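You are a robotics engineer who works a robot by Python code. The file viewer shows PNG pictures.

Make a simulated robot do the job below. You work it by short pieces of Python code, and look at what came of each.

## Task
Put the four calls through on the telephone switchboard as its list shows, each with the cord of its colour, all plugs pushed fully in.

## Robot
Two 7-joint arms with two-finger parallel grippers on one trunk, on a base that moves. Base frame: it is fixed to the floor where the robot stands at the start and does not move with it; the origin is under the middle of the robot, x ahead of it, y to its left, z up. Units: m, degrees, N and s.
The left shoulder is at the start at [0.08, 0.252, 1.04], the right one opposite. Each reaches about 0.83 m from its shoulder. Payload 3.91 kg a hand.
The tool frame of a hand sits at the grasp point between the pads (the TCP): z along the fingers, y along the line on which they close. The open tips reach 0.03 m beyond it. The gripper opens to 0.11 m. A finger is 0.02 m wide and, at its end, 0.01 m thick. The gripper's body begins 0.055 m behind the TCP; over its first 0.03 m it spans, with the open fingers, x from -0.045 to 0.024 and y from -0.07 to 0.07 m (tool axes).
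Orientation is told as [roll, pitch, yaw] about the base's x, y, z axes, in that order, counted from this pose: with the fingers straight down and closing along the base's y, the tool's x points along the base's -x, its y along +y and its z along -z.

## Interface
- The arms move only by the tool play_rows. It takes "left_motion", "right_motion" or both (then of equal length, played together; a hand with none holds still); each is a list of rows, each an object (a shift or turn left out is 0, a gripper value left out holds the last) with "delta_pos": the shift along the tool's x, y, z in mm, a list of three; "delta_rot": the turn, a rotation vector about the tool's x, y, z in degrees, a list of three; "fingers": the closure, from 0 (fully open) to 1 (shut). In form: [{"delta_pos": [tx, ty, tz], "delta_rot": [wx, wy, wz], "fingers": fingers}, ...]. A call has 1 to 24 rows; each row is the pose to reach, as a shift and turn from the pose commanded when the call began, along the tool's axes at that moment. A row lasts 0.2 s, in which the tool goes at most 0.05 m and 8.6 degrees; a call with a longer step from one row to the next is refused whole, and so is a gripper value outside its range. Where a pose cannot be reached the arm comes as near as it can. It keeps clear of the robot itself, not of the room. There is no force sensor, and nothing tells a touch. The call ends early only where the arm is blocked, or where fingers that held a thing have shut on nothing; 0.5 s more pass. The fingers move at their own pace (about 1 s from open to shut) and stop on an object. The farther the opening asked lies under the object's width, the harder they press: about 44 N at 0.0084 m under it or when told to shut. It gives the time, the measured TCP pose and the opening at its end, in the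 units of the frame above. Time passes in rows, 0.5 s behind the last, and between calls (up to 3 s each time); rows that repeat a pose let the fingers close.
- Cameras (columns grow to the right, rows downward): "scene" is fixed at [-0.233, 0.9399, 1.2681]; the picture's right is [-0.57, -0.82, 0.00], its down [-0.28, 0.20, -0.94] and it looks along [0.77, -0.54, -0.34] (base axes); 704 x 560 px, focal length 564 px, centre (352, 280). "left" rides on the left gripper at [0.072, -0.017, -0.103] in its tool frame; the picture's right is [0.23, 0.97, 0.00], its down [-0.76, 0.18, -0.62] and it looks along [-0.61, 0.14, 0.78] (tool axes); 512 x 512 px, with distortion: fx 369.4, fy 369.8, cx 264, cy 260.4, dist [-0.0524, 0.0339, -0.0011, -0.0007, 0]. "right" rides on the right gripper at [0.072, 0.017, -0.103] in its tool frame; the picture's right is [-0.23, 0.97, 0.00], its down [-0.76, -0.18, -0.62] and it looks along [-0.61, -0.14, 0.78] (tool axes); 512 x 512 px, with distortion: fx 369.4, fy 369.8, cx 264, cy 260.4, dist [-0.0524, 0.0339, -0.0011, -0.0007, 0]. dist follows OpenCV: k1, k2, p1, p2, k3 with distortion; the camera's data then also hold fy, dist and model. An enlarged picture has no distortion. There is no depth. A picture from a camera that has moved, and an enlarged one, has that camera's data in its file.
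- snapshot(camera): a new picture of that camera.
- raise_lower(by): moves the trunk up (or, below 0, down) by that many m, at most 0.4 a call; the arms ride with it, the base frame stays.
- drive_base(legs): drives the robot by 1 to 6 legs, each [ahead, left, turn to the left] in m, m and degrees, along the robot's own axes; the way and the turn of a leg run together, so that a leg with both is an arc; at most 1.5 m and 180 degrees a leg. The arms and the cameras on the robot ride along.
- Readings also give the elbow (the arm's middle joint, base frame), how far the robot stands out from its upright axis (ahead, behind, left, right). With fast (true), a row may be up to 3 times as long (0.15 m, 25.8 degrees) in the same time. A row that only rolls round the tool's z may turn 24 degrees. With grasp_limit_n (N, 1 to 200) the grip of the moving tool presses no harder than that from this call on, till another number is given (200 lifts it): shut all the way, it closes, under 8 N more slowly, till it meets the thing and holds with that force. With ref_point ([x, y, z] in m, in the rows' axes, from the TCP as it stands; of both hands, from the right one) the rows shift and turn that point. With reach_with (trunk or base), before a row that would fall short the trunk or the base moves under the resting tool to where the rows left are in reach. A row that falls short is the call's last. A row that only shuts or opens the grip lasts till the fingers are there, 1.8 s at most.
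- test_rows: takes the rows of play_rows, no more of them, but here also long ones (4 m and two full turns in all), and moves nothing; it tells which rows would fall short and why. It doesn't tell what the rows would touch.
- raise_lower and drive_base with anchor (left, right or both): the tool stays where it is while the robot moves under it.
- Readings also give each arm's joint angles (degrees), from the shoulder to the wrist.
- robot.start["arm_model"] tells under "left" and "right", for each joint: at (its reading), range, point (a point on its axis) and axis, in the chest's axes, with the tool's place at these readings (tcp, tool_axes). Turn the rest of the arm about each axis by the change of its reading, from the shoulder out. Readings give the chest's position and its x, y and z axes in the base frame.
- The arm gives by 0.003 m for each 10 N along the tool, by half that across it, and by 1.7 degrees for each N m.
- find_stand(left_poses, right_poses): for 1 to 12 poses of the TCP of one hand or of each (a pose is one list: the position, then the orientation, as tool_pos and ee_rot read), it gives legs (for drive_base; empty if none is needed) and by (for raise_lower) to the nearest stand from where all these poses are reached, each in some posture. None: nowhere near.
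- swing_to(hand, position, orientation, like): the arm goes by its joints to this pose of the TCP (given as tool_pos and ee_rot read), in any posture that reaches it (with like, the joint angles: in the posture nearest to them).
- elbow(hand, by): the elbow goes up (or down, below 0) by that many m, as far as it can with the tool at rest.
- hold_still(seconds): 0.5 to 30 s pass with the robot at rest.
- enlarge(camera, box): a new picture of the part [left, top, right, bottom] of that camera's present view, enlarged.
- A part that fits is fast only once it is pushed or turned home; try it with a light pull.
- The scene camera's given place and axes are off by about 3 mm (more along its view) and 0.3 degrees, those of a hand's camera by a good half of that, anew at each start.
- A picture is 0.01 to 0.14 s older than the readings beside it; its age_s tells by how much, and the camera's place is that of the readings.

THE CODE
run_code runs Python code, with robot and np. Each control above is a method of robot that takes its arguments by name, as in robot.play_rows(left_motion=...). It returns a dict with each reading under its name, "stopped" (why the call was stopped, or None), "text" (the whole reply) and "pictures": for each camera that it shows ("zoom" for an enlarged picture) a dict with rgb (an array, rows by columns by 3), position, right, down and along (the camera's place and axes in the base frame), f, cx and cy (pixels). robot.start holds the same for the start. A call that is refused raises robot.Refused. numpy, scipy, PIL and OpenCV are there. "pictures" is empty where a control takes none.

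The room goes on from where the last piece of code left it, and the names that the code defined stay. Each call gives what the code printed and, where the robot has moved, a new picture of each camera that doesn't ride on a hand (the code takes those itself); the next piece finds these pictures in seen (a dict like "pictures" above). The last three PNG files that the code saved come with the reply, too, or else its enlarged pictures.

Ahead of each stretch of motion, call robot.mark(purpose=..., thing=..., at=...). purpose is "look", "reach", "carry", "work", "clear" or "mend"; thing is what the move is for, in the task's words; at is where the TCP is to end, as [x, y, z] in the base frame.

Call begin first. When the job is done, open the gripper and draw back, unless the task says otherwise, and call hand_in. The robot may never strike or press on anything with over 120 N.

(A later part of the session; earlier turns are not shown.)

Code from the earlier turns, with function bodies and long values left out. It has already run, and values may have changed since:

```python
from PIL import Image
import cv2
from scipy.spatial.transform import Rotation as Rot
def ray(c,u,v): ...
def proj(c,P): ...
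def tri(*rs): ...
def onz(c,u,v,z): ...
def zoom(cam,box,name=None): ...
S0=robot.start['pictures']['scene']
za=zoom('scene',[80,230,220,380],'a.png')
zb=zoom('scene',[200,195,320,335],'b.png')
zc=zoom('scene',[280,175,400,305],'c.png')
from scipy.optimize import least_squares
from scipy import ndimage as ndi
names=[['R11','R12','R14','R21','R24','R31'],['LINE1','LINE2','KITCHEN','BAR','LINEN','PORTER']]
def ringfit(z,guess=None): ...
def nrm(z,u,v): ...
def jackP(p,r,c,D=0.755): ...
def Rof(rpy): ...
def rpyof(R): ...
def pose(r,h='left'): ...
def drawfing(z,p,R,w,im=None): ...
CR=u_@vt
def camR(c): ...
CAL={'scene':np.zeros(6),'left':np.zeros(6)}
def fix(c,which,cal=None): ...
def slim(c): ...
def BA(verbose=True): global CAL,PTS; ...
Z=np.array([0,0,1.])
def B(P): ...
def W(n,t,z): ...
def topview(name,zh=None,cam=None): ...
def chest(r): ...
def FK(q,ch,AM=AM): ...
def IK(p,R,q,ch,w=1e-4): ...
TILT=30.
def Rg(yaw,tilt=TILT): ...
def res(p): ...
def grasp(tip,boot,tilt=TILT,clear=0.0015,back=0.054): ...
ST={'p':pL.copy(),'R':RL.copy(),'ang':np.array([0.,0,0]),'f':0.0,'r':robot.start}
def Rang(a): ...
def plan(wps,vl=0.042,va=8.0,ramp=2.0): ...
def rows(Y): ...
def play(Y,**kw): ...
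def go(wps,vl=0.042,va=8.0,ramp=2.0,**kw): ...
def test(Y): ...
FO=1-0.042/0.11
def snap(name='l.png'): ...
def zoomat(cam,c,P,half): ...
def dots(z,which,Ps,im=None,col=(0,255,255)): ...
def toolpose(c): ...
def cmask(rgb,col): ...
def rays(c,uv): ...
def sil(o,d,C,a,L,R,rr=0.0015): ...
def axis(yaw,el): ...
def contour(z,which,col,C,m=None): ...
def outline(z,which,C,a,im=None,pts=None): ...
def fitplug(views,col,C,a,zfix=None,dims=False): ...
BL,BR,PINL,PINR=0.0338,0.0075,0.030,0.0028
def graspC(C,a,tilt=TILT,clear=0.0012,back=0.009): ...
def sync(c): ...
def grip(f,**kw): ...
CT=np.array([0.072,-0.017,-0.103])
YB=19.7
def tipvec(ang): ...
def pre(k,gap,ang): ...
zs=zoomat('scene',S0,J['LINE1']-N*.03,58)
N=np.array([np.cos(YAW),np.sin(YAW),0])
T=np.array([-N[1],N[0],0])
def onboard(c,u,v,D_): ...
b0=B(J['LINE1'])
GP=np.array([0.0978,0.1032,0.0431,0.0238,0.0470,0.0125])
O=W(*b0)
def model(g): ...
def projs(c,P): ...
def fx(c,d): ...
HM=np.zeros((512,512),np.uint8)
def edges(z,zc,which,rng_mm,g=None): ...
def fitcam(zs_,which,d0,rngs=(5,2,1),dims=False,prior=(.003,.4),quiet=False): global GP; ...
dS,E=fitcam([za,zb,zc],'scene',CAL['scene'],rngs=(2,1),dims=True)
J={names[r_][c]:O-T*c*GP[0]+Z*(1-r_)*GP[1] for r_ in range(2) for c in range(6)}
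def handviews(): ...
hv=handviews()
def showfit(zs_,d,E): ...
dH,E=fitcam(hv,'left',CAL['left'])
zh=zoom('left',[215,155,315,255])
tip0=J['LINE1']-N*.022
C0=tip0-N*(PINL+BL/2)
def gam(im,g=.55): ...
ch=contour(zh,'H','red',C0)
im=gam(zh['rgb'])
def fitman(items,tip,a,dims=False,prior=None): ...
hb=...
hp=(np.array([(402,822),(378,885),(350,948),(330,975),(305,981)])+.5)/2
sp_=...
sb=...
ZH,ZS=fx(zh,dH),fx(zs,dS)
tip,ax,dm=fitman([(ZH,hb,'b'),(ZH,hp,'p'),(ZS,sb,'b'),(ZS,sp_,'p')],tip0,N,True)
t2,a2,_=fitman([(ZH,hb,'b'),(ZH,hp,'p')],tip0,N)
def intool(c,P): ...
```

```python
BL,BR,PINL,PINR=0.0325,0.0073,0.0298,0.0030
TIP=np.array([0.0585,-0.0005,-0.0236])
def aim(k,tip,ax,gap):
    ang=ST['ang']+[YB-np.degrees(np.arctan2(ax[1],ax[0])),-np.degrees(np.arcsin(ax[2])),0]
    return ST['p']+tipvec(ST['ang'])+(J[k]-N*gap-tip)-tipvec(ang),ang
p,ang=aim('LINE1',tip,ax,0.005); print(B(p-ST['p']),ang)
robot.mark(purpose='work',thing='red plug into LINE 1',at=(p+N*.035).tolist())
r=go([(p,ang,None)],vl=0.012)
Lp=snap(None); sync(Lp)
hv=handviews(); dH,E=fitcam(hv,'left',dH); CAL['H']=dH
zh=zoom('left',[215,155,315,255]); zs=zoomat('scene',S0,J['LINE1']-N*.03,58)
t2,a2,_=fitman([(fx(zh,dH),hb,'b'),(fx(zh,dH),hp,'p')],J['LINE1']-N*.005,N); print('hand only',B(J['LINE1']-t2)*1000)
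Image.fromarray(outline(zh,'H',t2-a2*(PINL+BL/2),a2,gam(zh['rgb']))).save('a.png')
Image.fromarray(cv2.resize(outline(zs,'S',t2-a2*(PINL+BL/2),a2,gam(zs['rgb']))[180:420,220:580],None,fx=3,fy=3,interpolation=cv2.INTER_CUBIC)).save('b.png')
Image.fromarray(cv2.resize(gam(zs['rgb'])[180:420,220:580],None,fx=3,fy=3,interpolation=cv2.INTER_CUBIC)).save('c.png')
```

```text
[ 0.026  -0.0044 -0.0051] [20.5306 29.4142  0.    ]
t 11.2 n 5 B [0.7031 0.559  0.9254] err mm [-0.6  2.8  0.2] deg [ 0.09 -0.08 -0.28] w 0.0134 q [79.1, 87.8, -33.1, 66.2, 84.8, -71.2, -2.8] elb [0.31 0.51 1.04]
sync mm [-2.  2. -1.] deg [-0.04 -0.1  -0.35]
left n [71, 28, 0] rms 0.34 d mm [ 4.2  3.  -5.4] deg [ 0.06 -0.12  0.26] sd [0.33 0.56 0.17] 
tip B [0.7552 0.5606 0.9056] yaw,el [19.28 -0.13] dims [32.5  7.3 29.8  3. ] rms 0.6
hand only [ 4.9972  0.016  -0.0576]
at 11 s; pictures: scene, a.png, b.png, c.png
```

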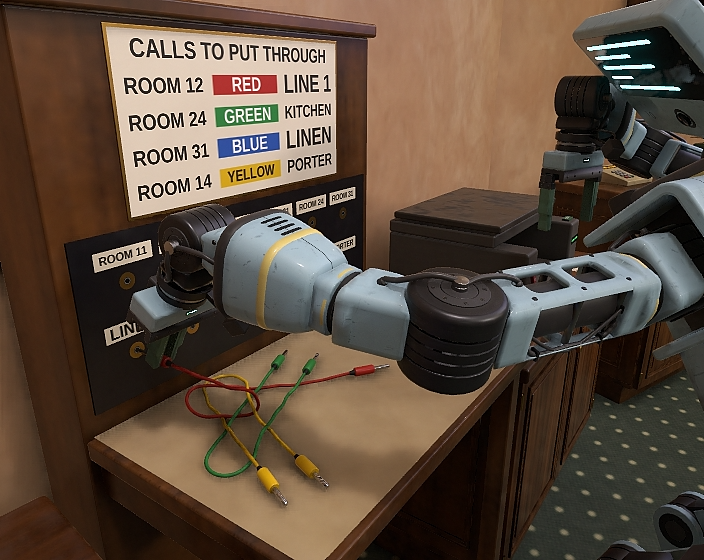

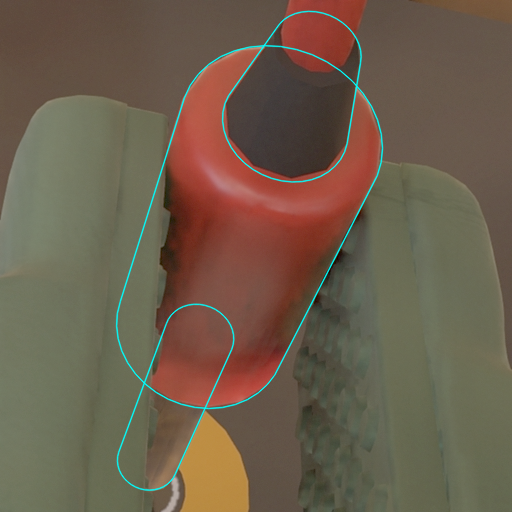

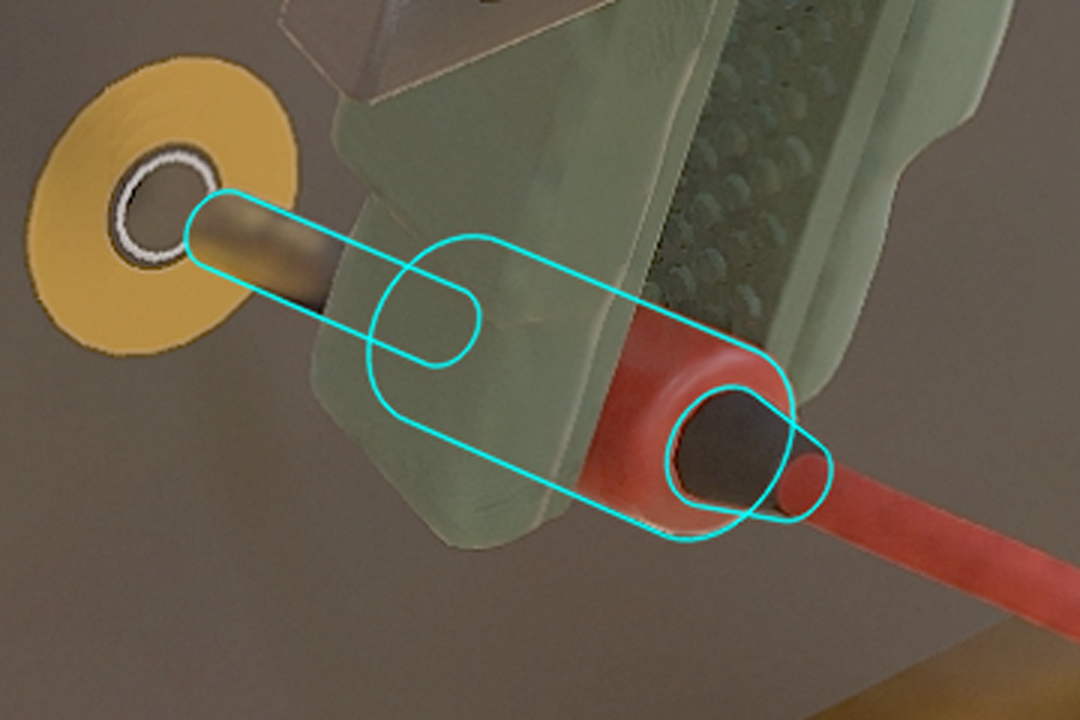

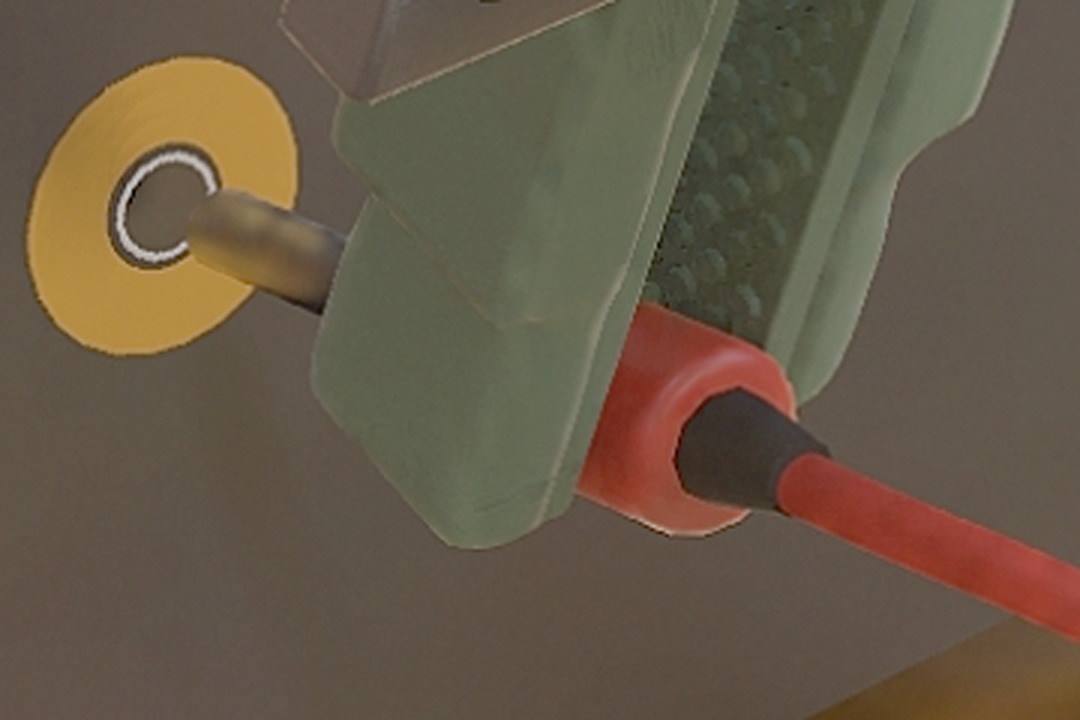

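```python
r=go([(ST['p']+N*.038,None,None)],vl=0.008)
def check(k,gap,hbp=None):
    global dH,zh,zs,hv,Lp,E
    Lp=snap(None); sync(Lp)
    hv=handviews(); dH,E=fitcam(hv,'left',dH); CAL['H']=dH
    zh=zoom('left',[215,155,315,255]); zs=zoomat('scene',S0,J[k]-N*.03,58)
    t2,a2,_=fitman([(fx(zh,dH),hb,'b'),(fx(zh,dH),hp,'p')],J[k]-N*gap,N); print('jack-tip',B(J[k]-t2)*1000)
    Image.fromarray(np.hstack([Lp['rgb'],outline(zh,'H',t2-a2*(PINL+BL/2),a2,gam(zh['rgb']))])).save('a.png')
    Image.fromarray(cv2.resize(np.hstack([outline(zs,'S',t2-a2*(PINL+BL/2),a2,gam(zs['rgb']))[150:420,200:480],gam(zs['rgb'])[150:420,200:480]]),None,fx=2,fy=2,interpolation=cv2.INTER_CUBIC)).save('b.png')
    return t2,a2
t2,a2=check('LINE1',-.03)
```

```text
t 13.0 n 7 B [0.7369 0.5571 0.9266] err mm [-4.7  0.8  1.4] deg [-0.01  0.61  0.07] w 0.0134 q [91.8, 75.9, -30.9, 53.9, 70.9, -79.1, -8.6] elb [0.36 0.48 1.01]
sync mm [-5.3  0.9  1.2] deg [-0.15  0.54  0.03]
left n [48, 17, 0] rms 0.37 d mm [ 5.4  1.4 -6. ] deg [ 0.34 -0.11  0.31] sd [0.58 0.72 0.46] 
tip B [0.7879 0.5604 0.905 ] yaw,el [19.61 -1.06] dims [32.5  7.3 29.8  3. ] rms 0.6
jack-tip [-27.701    0.19     0.5846]
at 13 s; pictures: scene, a.png, b.png
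```

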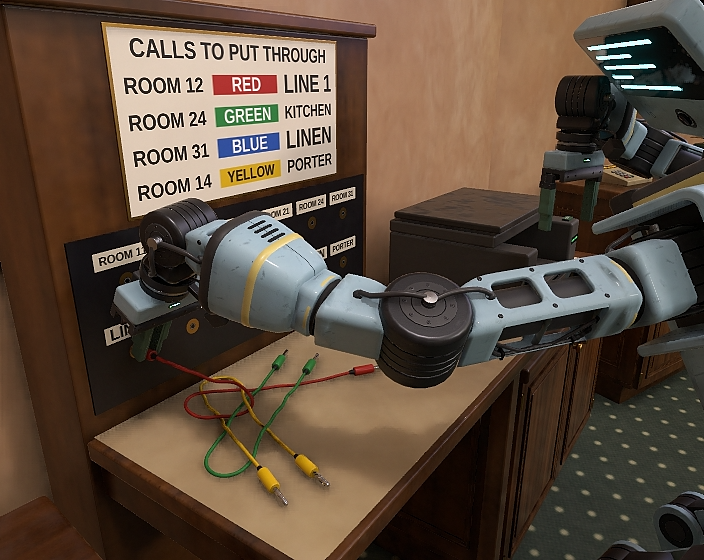

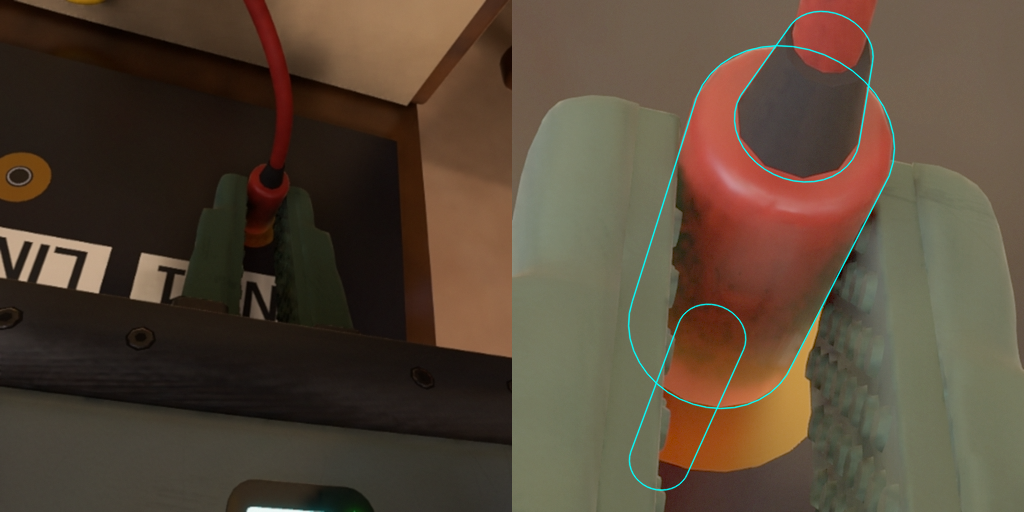

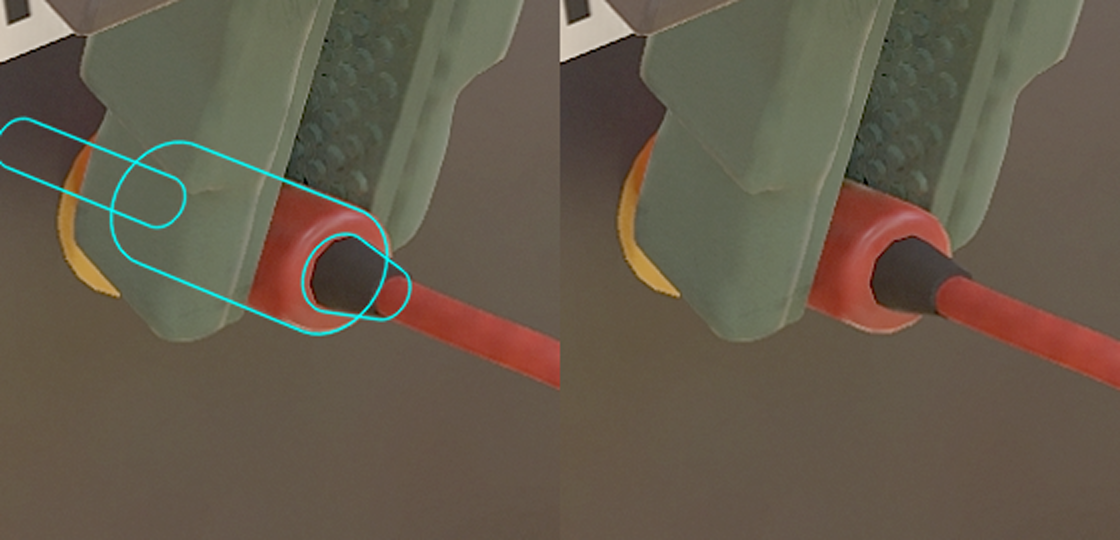

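```python
zs_a=zs;zh_a=zh
r=go([(ST['p']+N*.003-Z*.0005,None,None)],vl=0.004)
t2,a2=check('LINE1',-.03)
```

```text
t 13.7 n 3 B [0.7392 0.5577 0.9249] err mm [-5.5  1.4  0.2] deg [-0.01  0.51  0.07] w 0.0134 q [92.8, 75.0, -31.0, 52.7, 70.1, -79.2, -9.3] elb [0.36 0.48 1.01]
sync mm [-6.2  2.8  0.3] deg [-0.17  0.52  0.07]
left n [45, 15, 0] rms 0.3 d mm [ 3.7  2.7 -6. ] deg [ 0.49 -0.31  0.36] sd [0.61 0.72 0.54] 
tip B [0.7908 0.5602 0.9046] yaw,el [19.44 -1.16] dims [32.5  7.3 29.8  3. ] rms 0.6
jack-tip [-30.5463   0.3979   0.9364]
at 14 s; pictures: scene, a.png, b.png
```

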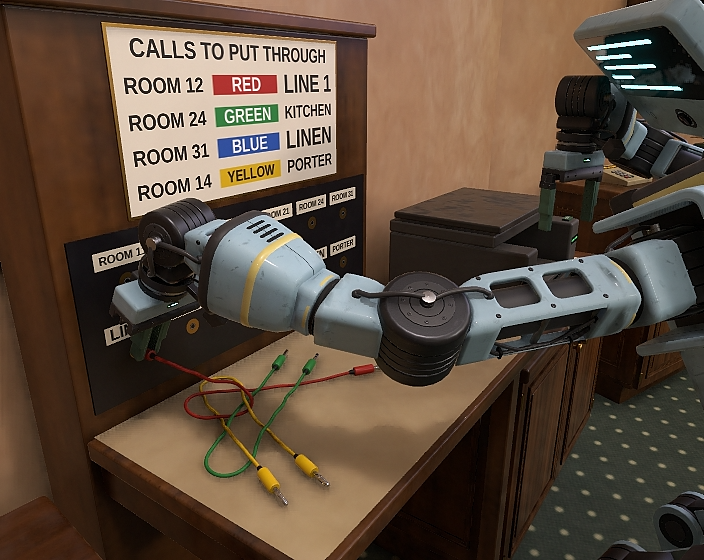

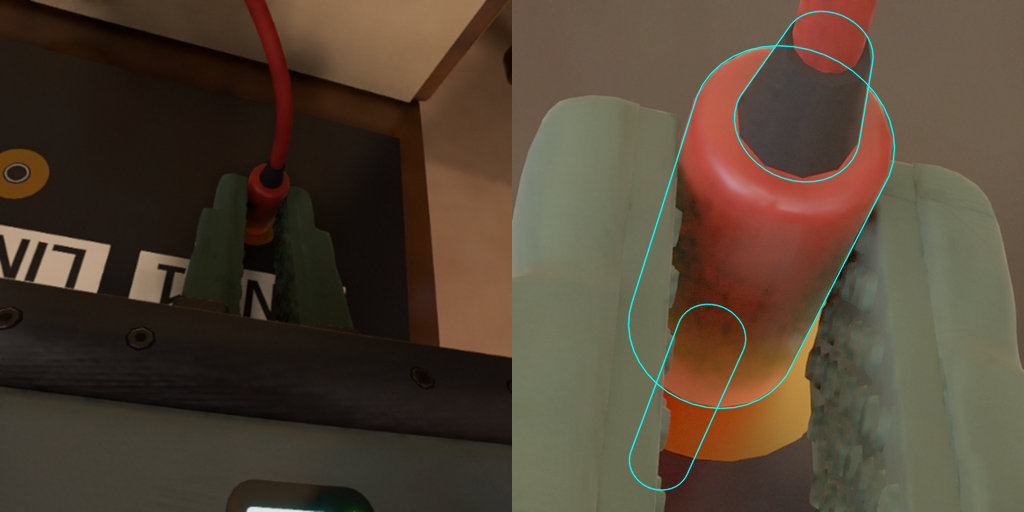

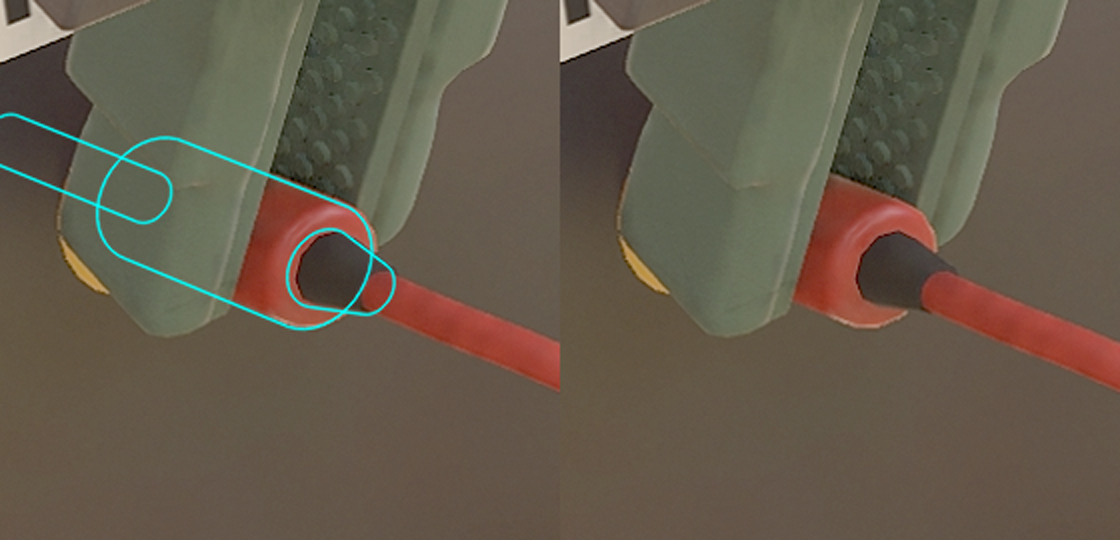

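```python
zs_b=zs;zh_b=zh
r=go([(ST['p']+N*.0025,None,None)],vl=0.004)
t2,a2=check('LINE1',-.03)
```

```text
t 14.7 n 3 B [0.7393 0.5577 0.9251] err mm [-7.9  1.5  0.4] deg [-0.1   0.91  0.02] w 0.0134 q [93.8, 74.4, -31.1, 51.7, 69.4, -79.8, -10.0] elb [0.37 0.47 1.01]
sync mm [-9.4  1.7  1. ] deg [-0.11  0.89 -0.12]
left n [46, 14, 0] rms 0.31 d mm [ 4.8  2.8 -4.7] deg [ 0.54 -0.31  0.2 ] sd [0.6  0.71 0.54] 
tip B [0.7909 0.5601 0.9044] yaw,el [19.29 -1.55] dims [32.5  7.3 29.8  3. ] rms 0.6
jack-tip [-30.6677   0.526    1.2151]
at 15 s; pictures: scene, a.png, b.png
```

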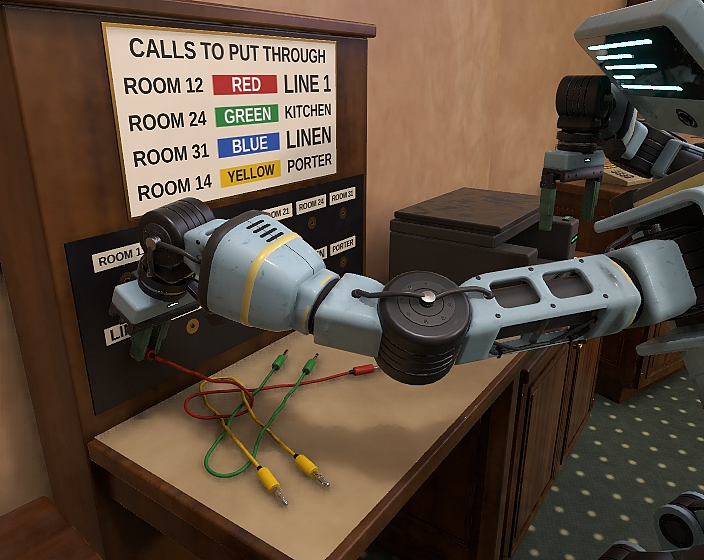

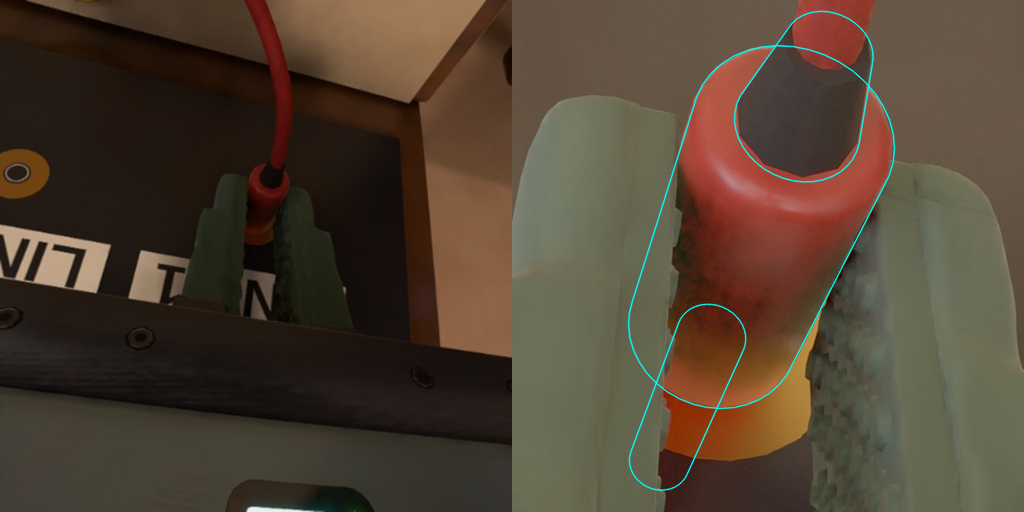

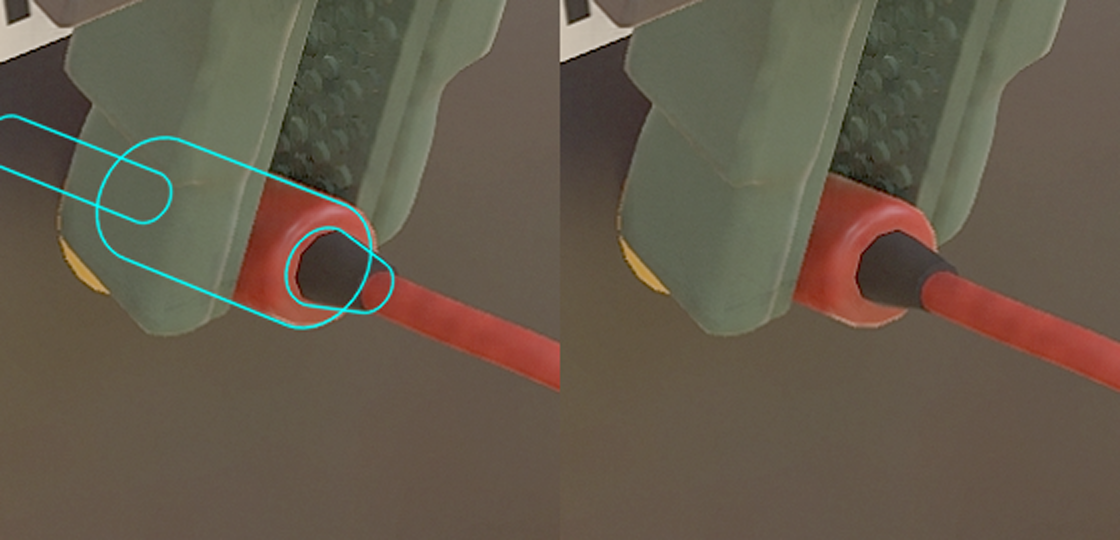

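```python
r=go([(ST['p']-N*.0094+Z*.0005,None,None)],vl=0.008)
t2,a2=check('LINE1',-.03)
CAL['scene0']=CAL['scene'].copy()
zq=zoom('scene',[150,330,410,520],'c.png')
```

```text
t 15.5 n 4 B [0.7388 0.5555 0.9256] err mm [ 1.  -0.8  0.4] deg [ 0.09 -0.18  0.22] w 0.0134 q [90.6, 76.4, -30.6, 54.8, 71.4, -78.0, -8.0] elb [0.36 0.48 1.01]
sync mm [1.1 2.5 0.4] deg [ 0.03 -0.13  0.28]
left n [45, 16, 0] rms 0.33 d mm [ 4.   1.7 -6.1] deg [ 0.58 -0.31  0.31] sd [0.61 0.72 0.54] 
tip B [0.7907 0.5602 0.9046] yaw,el [19.65 -0.58] dims [32.5  7.3 29.8  3. ] rms 0.6
jack-tip [-30.5225   0.4276   0.9351]
at 16 s; pictures: scene, a.png, b.png, c.png
```

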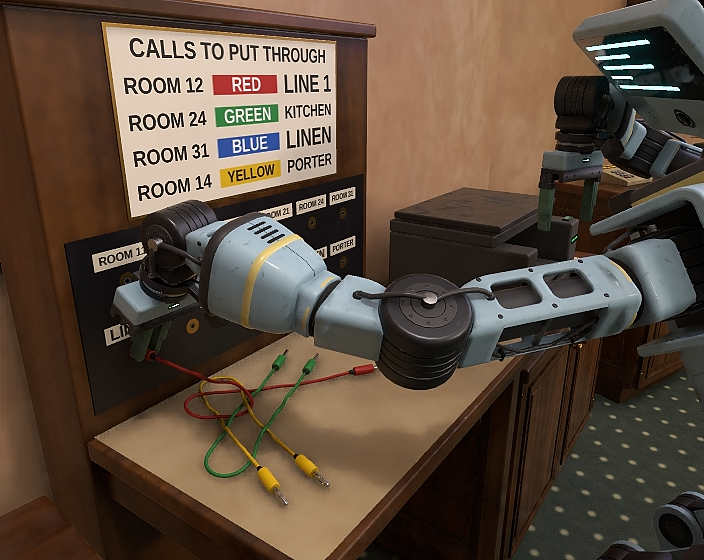

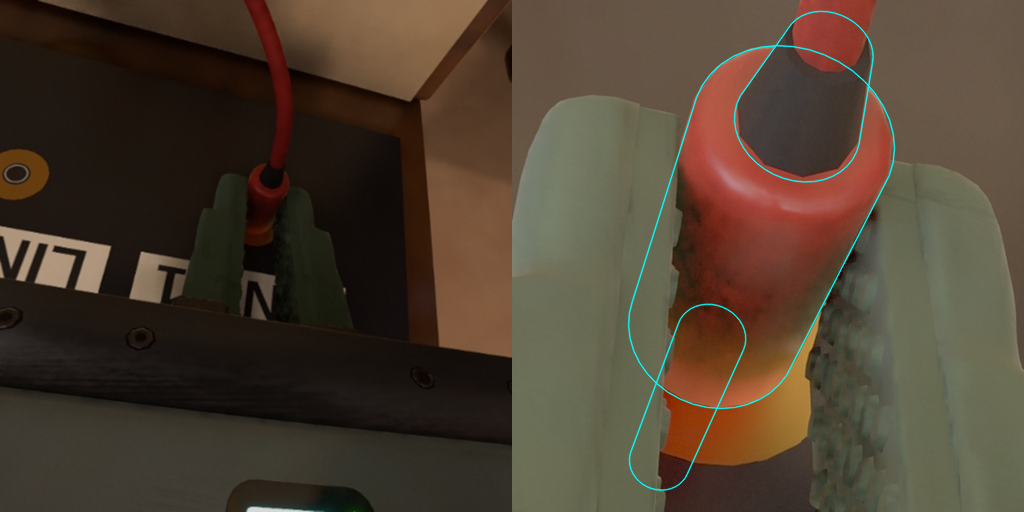

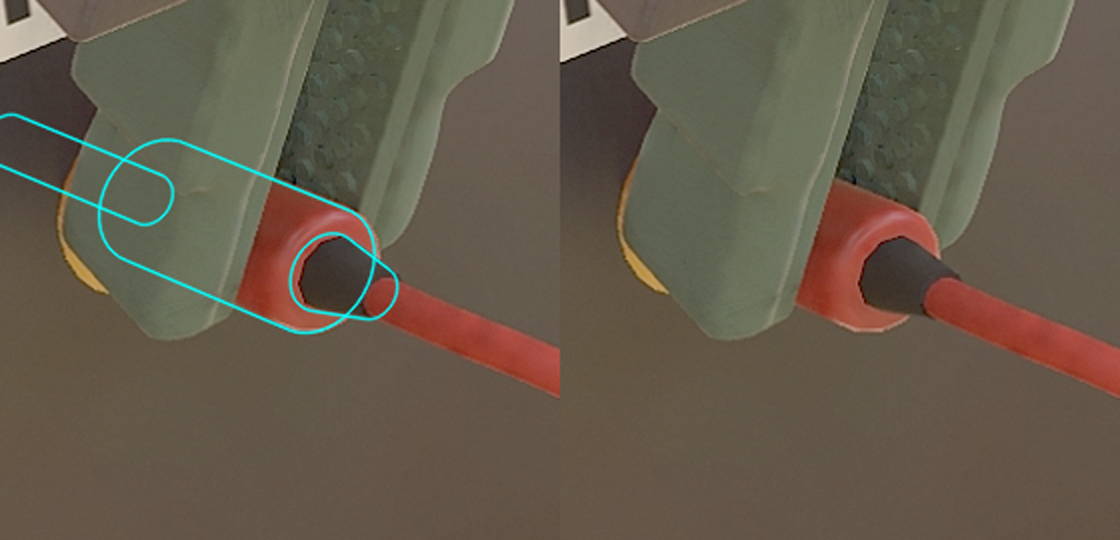

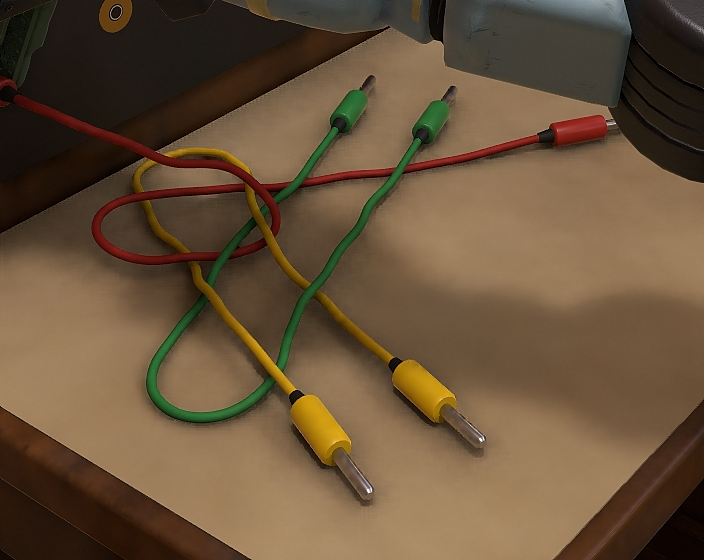

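```python
a=PTS['redB tip']-PTS['redB boot'];a/=np.linalg.norm(a);C=PTS['redB tip']-a*.046
zs=zoomat('scene',S0,C,58)
C1,a1,cs=fitplug([(zs,'scene')],'red',C,a,.808)
pg,yw=graspC(C1,a1)
def release(f=FO):
    return grip(f)
robot.mark(purpose='clear',thing='red plug in LINE 1',at=(ST['p']-N*.03+Z*.035).tolist())
release()
Y=plan([(ST['p']-N*.03+Z*.035,None,None),(W(.64,.43,.965),[-40,TILT,0],None),(pg+Z*.04,[yw,TILT,0],FO)]); t=test(Y)
assert 'every row' in t['text']
robot.mark(purpose='reach',thing='second plug of the red cord',at=pg.tolist())
r=play(Y)
def camcmd(z):
    c=dict(z); c['position']=ST['p']+ST['R']@CT; c['right'],c['down'],c['along']=(ST['R']@CR).T; return c
def hoverfit(col,C,a,zfix=.808):
    Lh=snap(None); sync(Lh)
    z=camcmd(zoomat('left',camcmd(Lh),C+a*.008,70))
    C2,a2,cs=fitplug([(z,'left')],col,C,a,zfix); print('vs scene mm',B(C2-C)*1000)
    Image.fromarray(np.hstack([Lh['rgb'],outline(z,'left',C2,a2,pts=cs[0])])).save('a.png')
    return C2,a2
C2,a2=hoverfit('red',C1,a1)
def seated(k,name='b.png'):
    zs=zoomat('scene',S0,J[k]-N*.02,58); u,v=proj(fix(zs,'S'),J[k]-N*.02).astype(int); sl=np.s_[max(0,v-90):v+90,max(0,u-120):u+120]
    im=cv2.resize(np.hstack([outline(zs,'S',J[k]-N*(BL/2),N,gam(zs['rgb']))[sl],gam(zs['rgb'])[sl]]),None,fx=2.5,fy=2.5,interpolation=cv2.INTER_CUBIC)
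    if name: Image.fromarray(im).save(name)
    return im
seated('LINE1');
```

```text
C [0.4415 0.4527 0.808 ] B [0.5682 0.2773 0.808 ] yaw,el [-104.    0.] L,R [0.0325 0.0072] rms 0.96
t 16.4 n 1 B [0.7371 0.5573 0.9244] err mm [-0.6  1.1 -0.8] deg [ 0.09 -0.28 -0.08] w 0.0423 q [90.4, 76.6, -30.5, 54.9, 71.9, -77.9, -8.5] elb [0.35 0.48 1.01]
every row is in reach
t 20.7 n 19 B [0.5753 0.2908 0.8722] err mm [-1.4  0.7 -0.5] deg [ 0.07 -0.26  0.06] w 0.0423 q [81.4, 78.3, -40.6, 90.5, 112.4, -99.6, -91.1] elb [0.35 0.49 1.  ]
sync mm [0.  2.8 0.2] deg [ 0.06 -0.14  0.01]
C [0.4408 0.452  0.808 ] B [0.5674 0.277  0.808 ] yaw,el [-103.4    0.1] L,R [0.0325 0.0073] rms 1.39
vs scene mm [-0.8786 -0.3406 -0.0003]
at 21 s; pictures: scene, a.png, b.png
```

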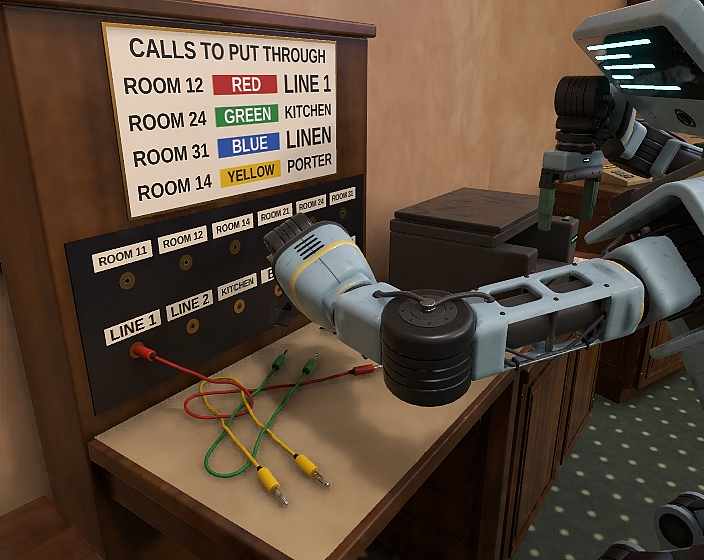

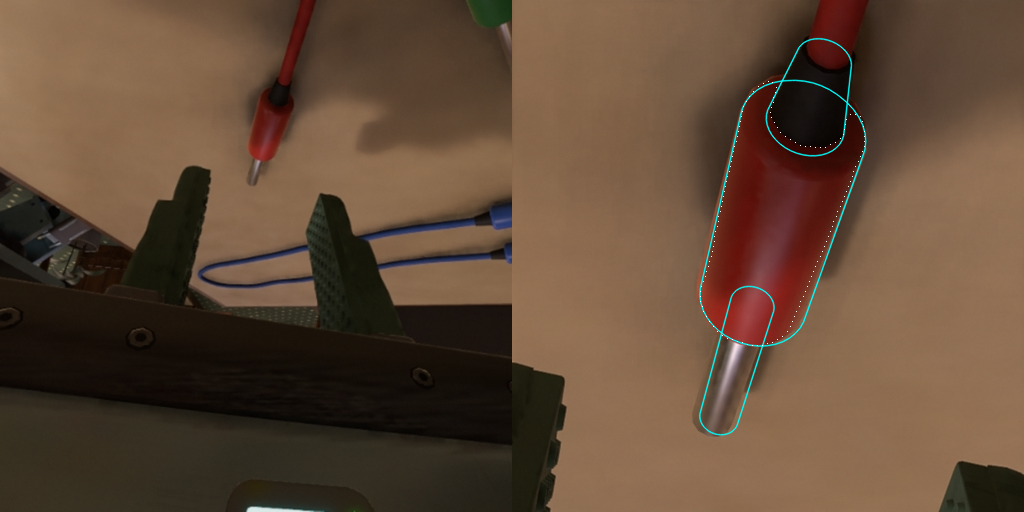

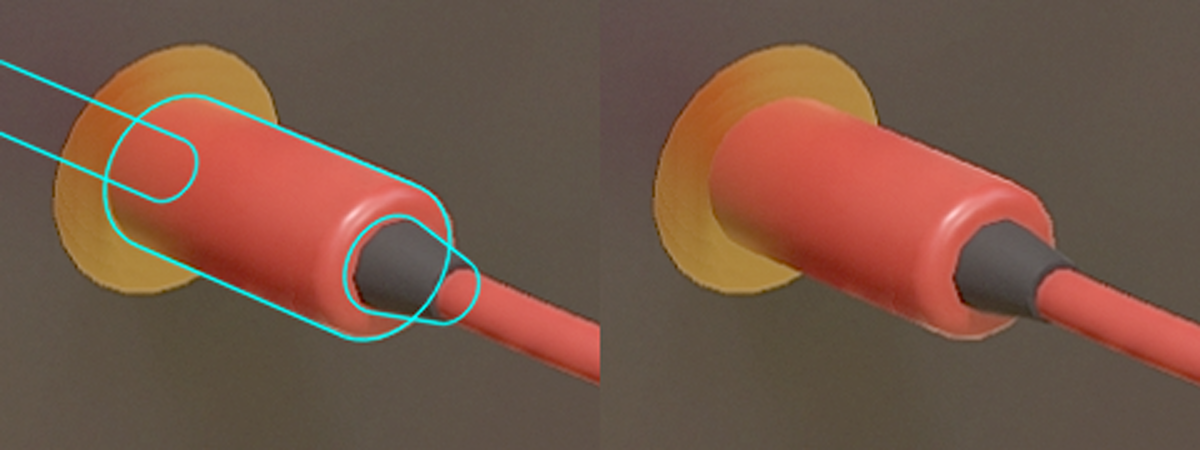

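```python
def pick(C,a,yaw_near=None,back=0.009):
    pg,yw=graspC(C,a,back=back); yw+=360*np.round((ST['ang'][0]-yw)/360)
    Y=plan([(pg,[yw,TILT,0],None)],vl=0.02); y=Y[-1].copy(); y[6]=1
    r=play(np.vstack([Y,y])); assert 0.0115<r['left_grip_width']<0.016
    return r
r=pick((C1+C2)/2,a1+a2)
OFF=W(.002,-.004,-.0046)
ang=[YB+.5,TILT-.3,0]
pt=pre('R12',0.012,ang)+OFF
Y=plan([(ST['p']+Z*.04+T*.008,ST['ang']+[5,0,0],None),(W(.61,.39,.985),[-40,TILT,0],None),(pt,ang,None)]); print(len(Y)); t=test(Y)
assert 'every row' in t['text']
robot.mark(purpose='carry',thing='red plug to ROOM 12',at=pt.tolist())
r=play(Y)
t2,a2=check('R12',.012)
Image.fromarray(cv2.resize(gam(zh['rgb']),None,fx=2,fy=2,interpolation=cv2.INTER_CUBIC)).save('c.png')
```

```text
t 22.6 n 6 B [0.5743 0.2905 0.8318] err mm [-1.9  0.5 -0.9] deg [ 0.07 -0.25 -0.13] w 0.0136 q [76.7, 78.1, -41.9, 90.1, 111.2, -94.4, -94.2] elb [0.34 0.48 0.99]
18
every row is in reach
t 26.6 n 18 B [0.6909 0.4598 1.0275] err mm [-0.9  1.  -0.1] deg [ 0.18 -0.3  -0.  ] w 0.0136 q [87.7, 79.4, -18.0, 81.8, 69.2, -95.5, 11.7] elb [0.34 0.49 1.02]
sync mm [-1.   2.5  0. ] deg [ 0.01 -0.37  0.07]
left n [65, 26, 91] rms 0.31 d mm [ 6.2 -0.5 -5.3] deg [ 0.19 -0.14  0.28] sd [0.12 0.22 0.04] 
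tip B [0.7428 0.4649 1.0056] yaw,el [19.32  0.29] dims [32.5  7.3 29.8  3. ] rms 0.6
jack-tip [17.3657 -2.1099  2.6964]
at 27 s; pictures: scene, a.png, b.png, c.png
```

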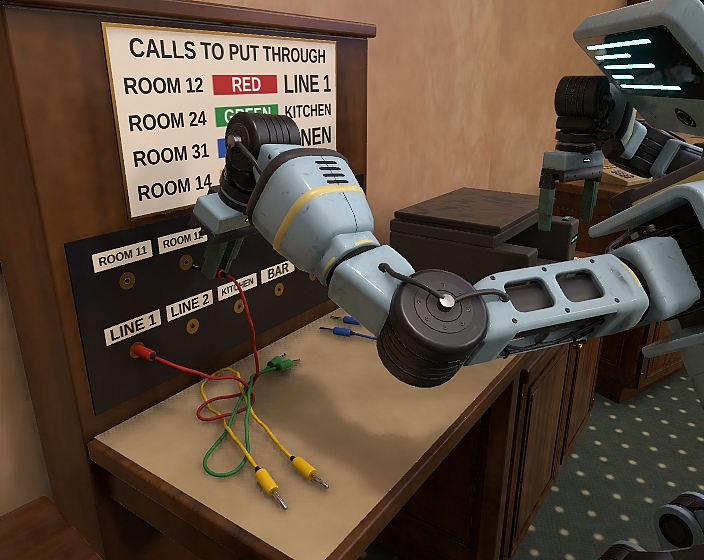

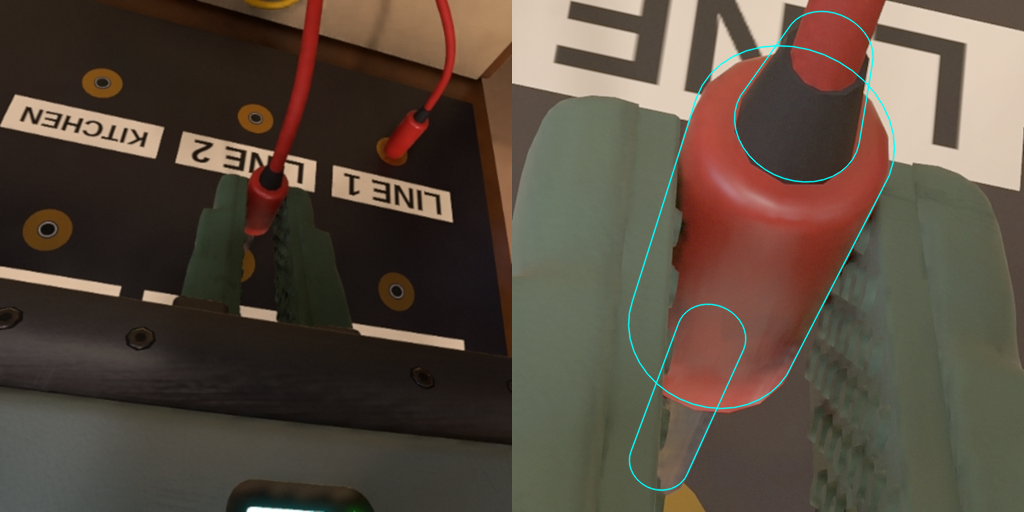

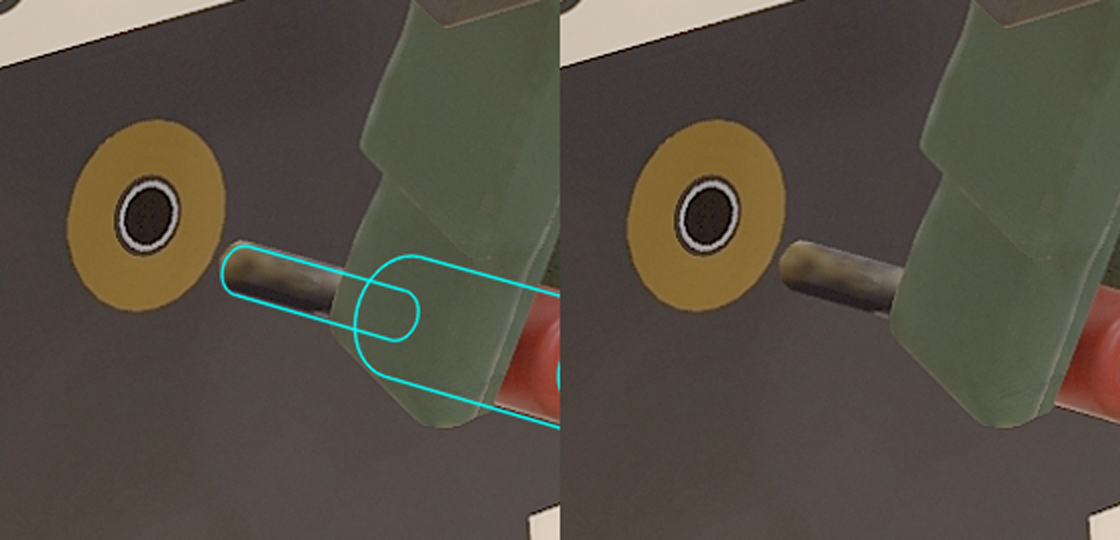

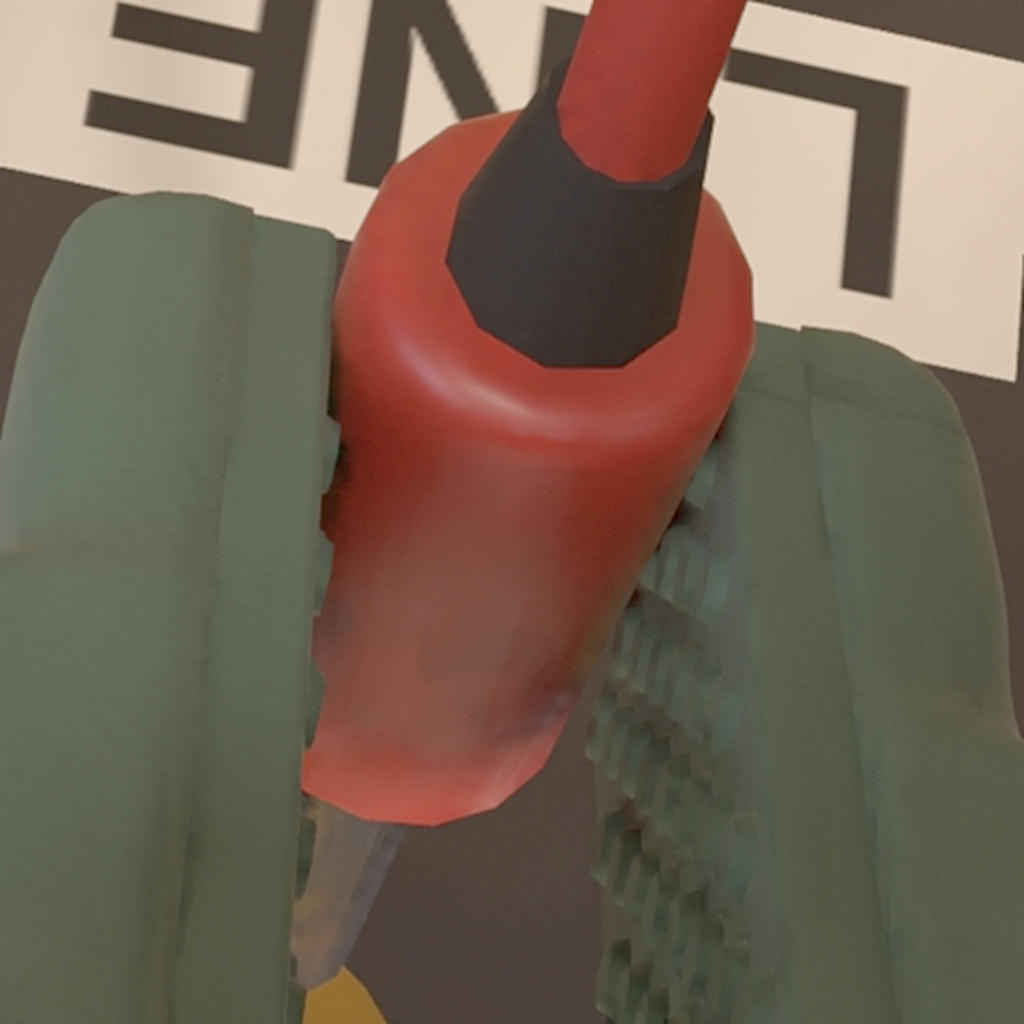

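```python
def setpts(b,p):
    global hb,hp
    hb=(np.array(b)+.5)/2; hp=(np.array(p)+.5)/2
setpts([(518,110),(455,125),(393,168),(352,245),(336,310),(706,188),(722,208),(750,270),(754,340),(700,465),(640,578),(575,710),(543,768),(495,808),(435,826),(368,820),(305,792)],[(403,830),(380,890),(350,956),(335,978),(308,990)])
ZH,ZS=fx(zh,dH),fx(zs,dS)
sp_=(np.array([(803,240),(850,253),(900,267),(795,293),(840,305),(885,316),(779,270),(785,250)])-[560,0]+.5)/2+[200,150]
t2,a2,_=fitman([(ZH,hb,'b'),(ZH,hp,'p')],t2,N); print('hand only',B(J['R12']-t2)*1000)
tip,ax,_=fitman([(ZH,hb,'b'),(ZH,hp,'p'),(ZS,sp_,'p')],t2,N); print('both',B(J['R12']-tip)*1000)
p,ang=aim('R12',tip,ax,0.003); print(B(p-ST['p']),ang)
robot.mark(purpose='work',thing='red plug into ROOM 12',at=(p+N*.033).tolist())
r=go([(p,ang,None)],vl=0.012)
t2,a2=check('R12',.003)
```

```text
tip B [0.7435 0.4651 1.0058] yaw,el [19.45  0.13] dims [32.5  7.3 29.8  3. ] rms 0.45
hand only [16.7446 -2.236   2.494 ]
tip B [0.7427 0.465  1.0061] yaw,el [19.51 -0.18] dims [32.5  7.3 29.8  3. ] rms 0.85
both [17.5382 -2.1567  2.241 ]
[ 0.0145 -0.0023  0.0021] [20.3851 29.883   0.    ]
t 27.8 n 4 B [0.7061 0.4569 1.0295] err mm [-0.2  0.5 -0.2] deg [ 0.09 -0.12  0.16] w 0.0136 q [93.1, 75.0, -19.7, 78.1, 64.5, -97.8, 9.8] elb [0.36 0.48 1.02]
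sync mm [-1.6  1.7 -0.2] deg [-0.14 -0.05  0.25]
left n [71, 27, 82] rms 0.31 d mm [ 6.6  0.  -4.6] deg [ 0.16 -0.17  0.4 ] sd [0.11 0.19 0.03] 
tip B [0.7581 0.4627 1.0079] yaw,el [19.76  0.02] dims [32.5  7.3 29.8  3. ] rms 0.45
jack-tip [2.1226 0.1215 0.4422]
at 28 s; pictures: scene, a.png, b.png
```

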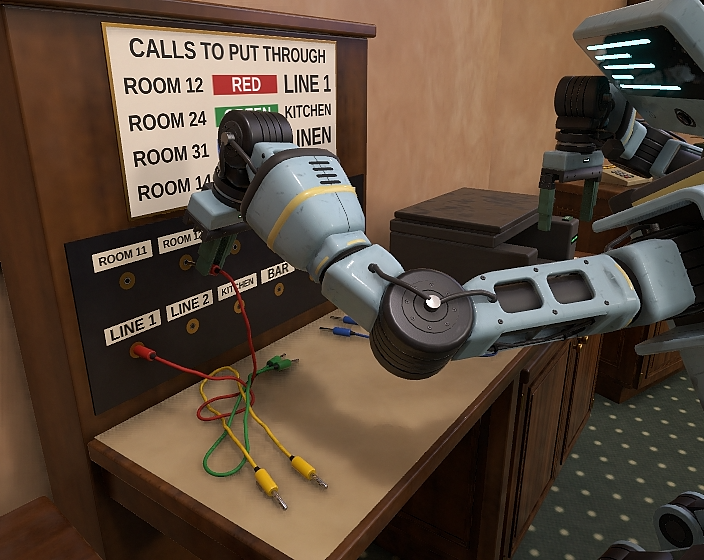

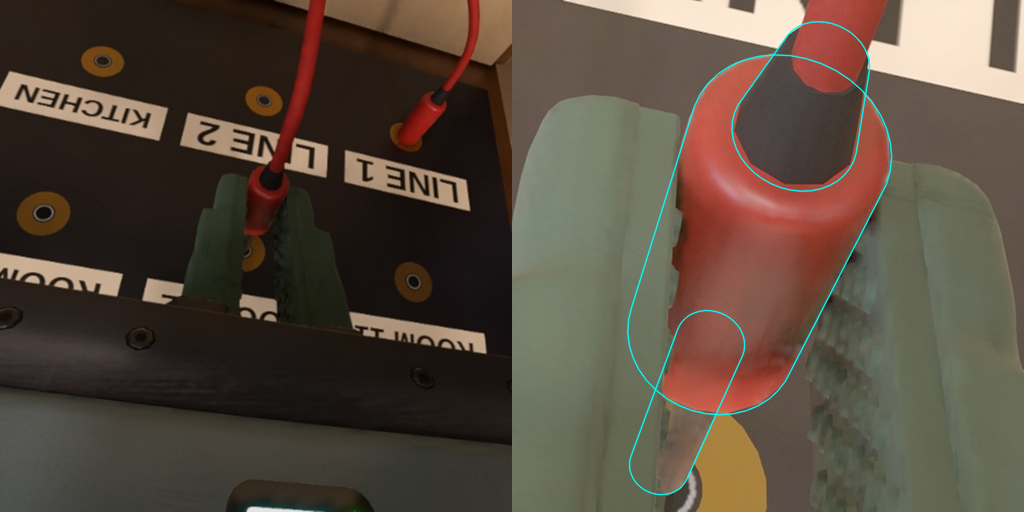

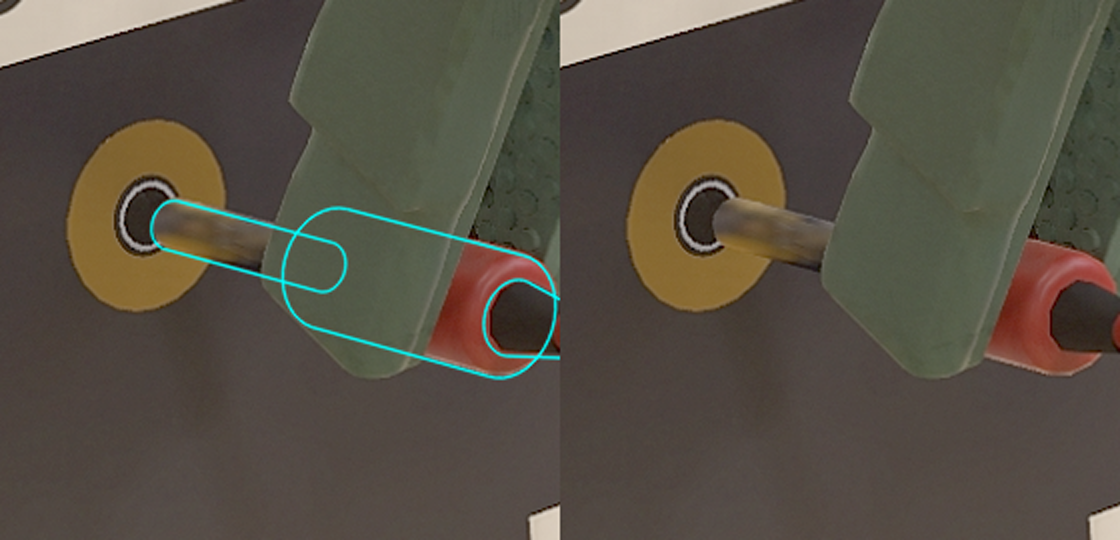

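```python
OFF=ST['p']+tipvec(ST['ang'])-(J['R12']-N*.003); print(B(OFF))
r=go([(ST['p']+N*.0415,None,None)],vl=0.008)
t2,a2=check('R12',-.03)
zq=zoom('scene',[210,325,326,417],'c.png')
```

```text
[ 0.0075 -0.0062 -0.0024]
t 29.6 n 8 B [0.7384 0.4581 1.0304] err mm [-9.4  1.6  0.7] deg [-0.01  1.08  0.11] w 0.0136 q [104.0, 66.7, -24.1, 66.2, 55.8, -99.5, 3.1] elb [0.4  0.44 1.02]
sync mm [-10.    1.7   1.6] deg [-0.01  1.07 -0.06]
left n [47, 16, 74] rms 0.34 d mm [ 6.5 -0.9 -5. ] deg [0.15 0.04 0.21] sd [0.1  0.24 0.04] 
tip B [0.7901 0.4628 1.0078] yaw,el [19.71 -1.11] dims [32.5  7.3 29.8  3. ] rms 0.45
jack-tip [-29.8426  -0.0048   0.5231]
at 30 s; pictures: scene, a.png, b.png, c.png
```

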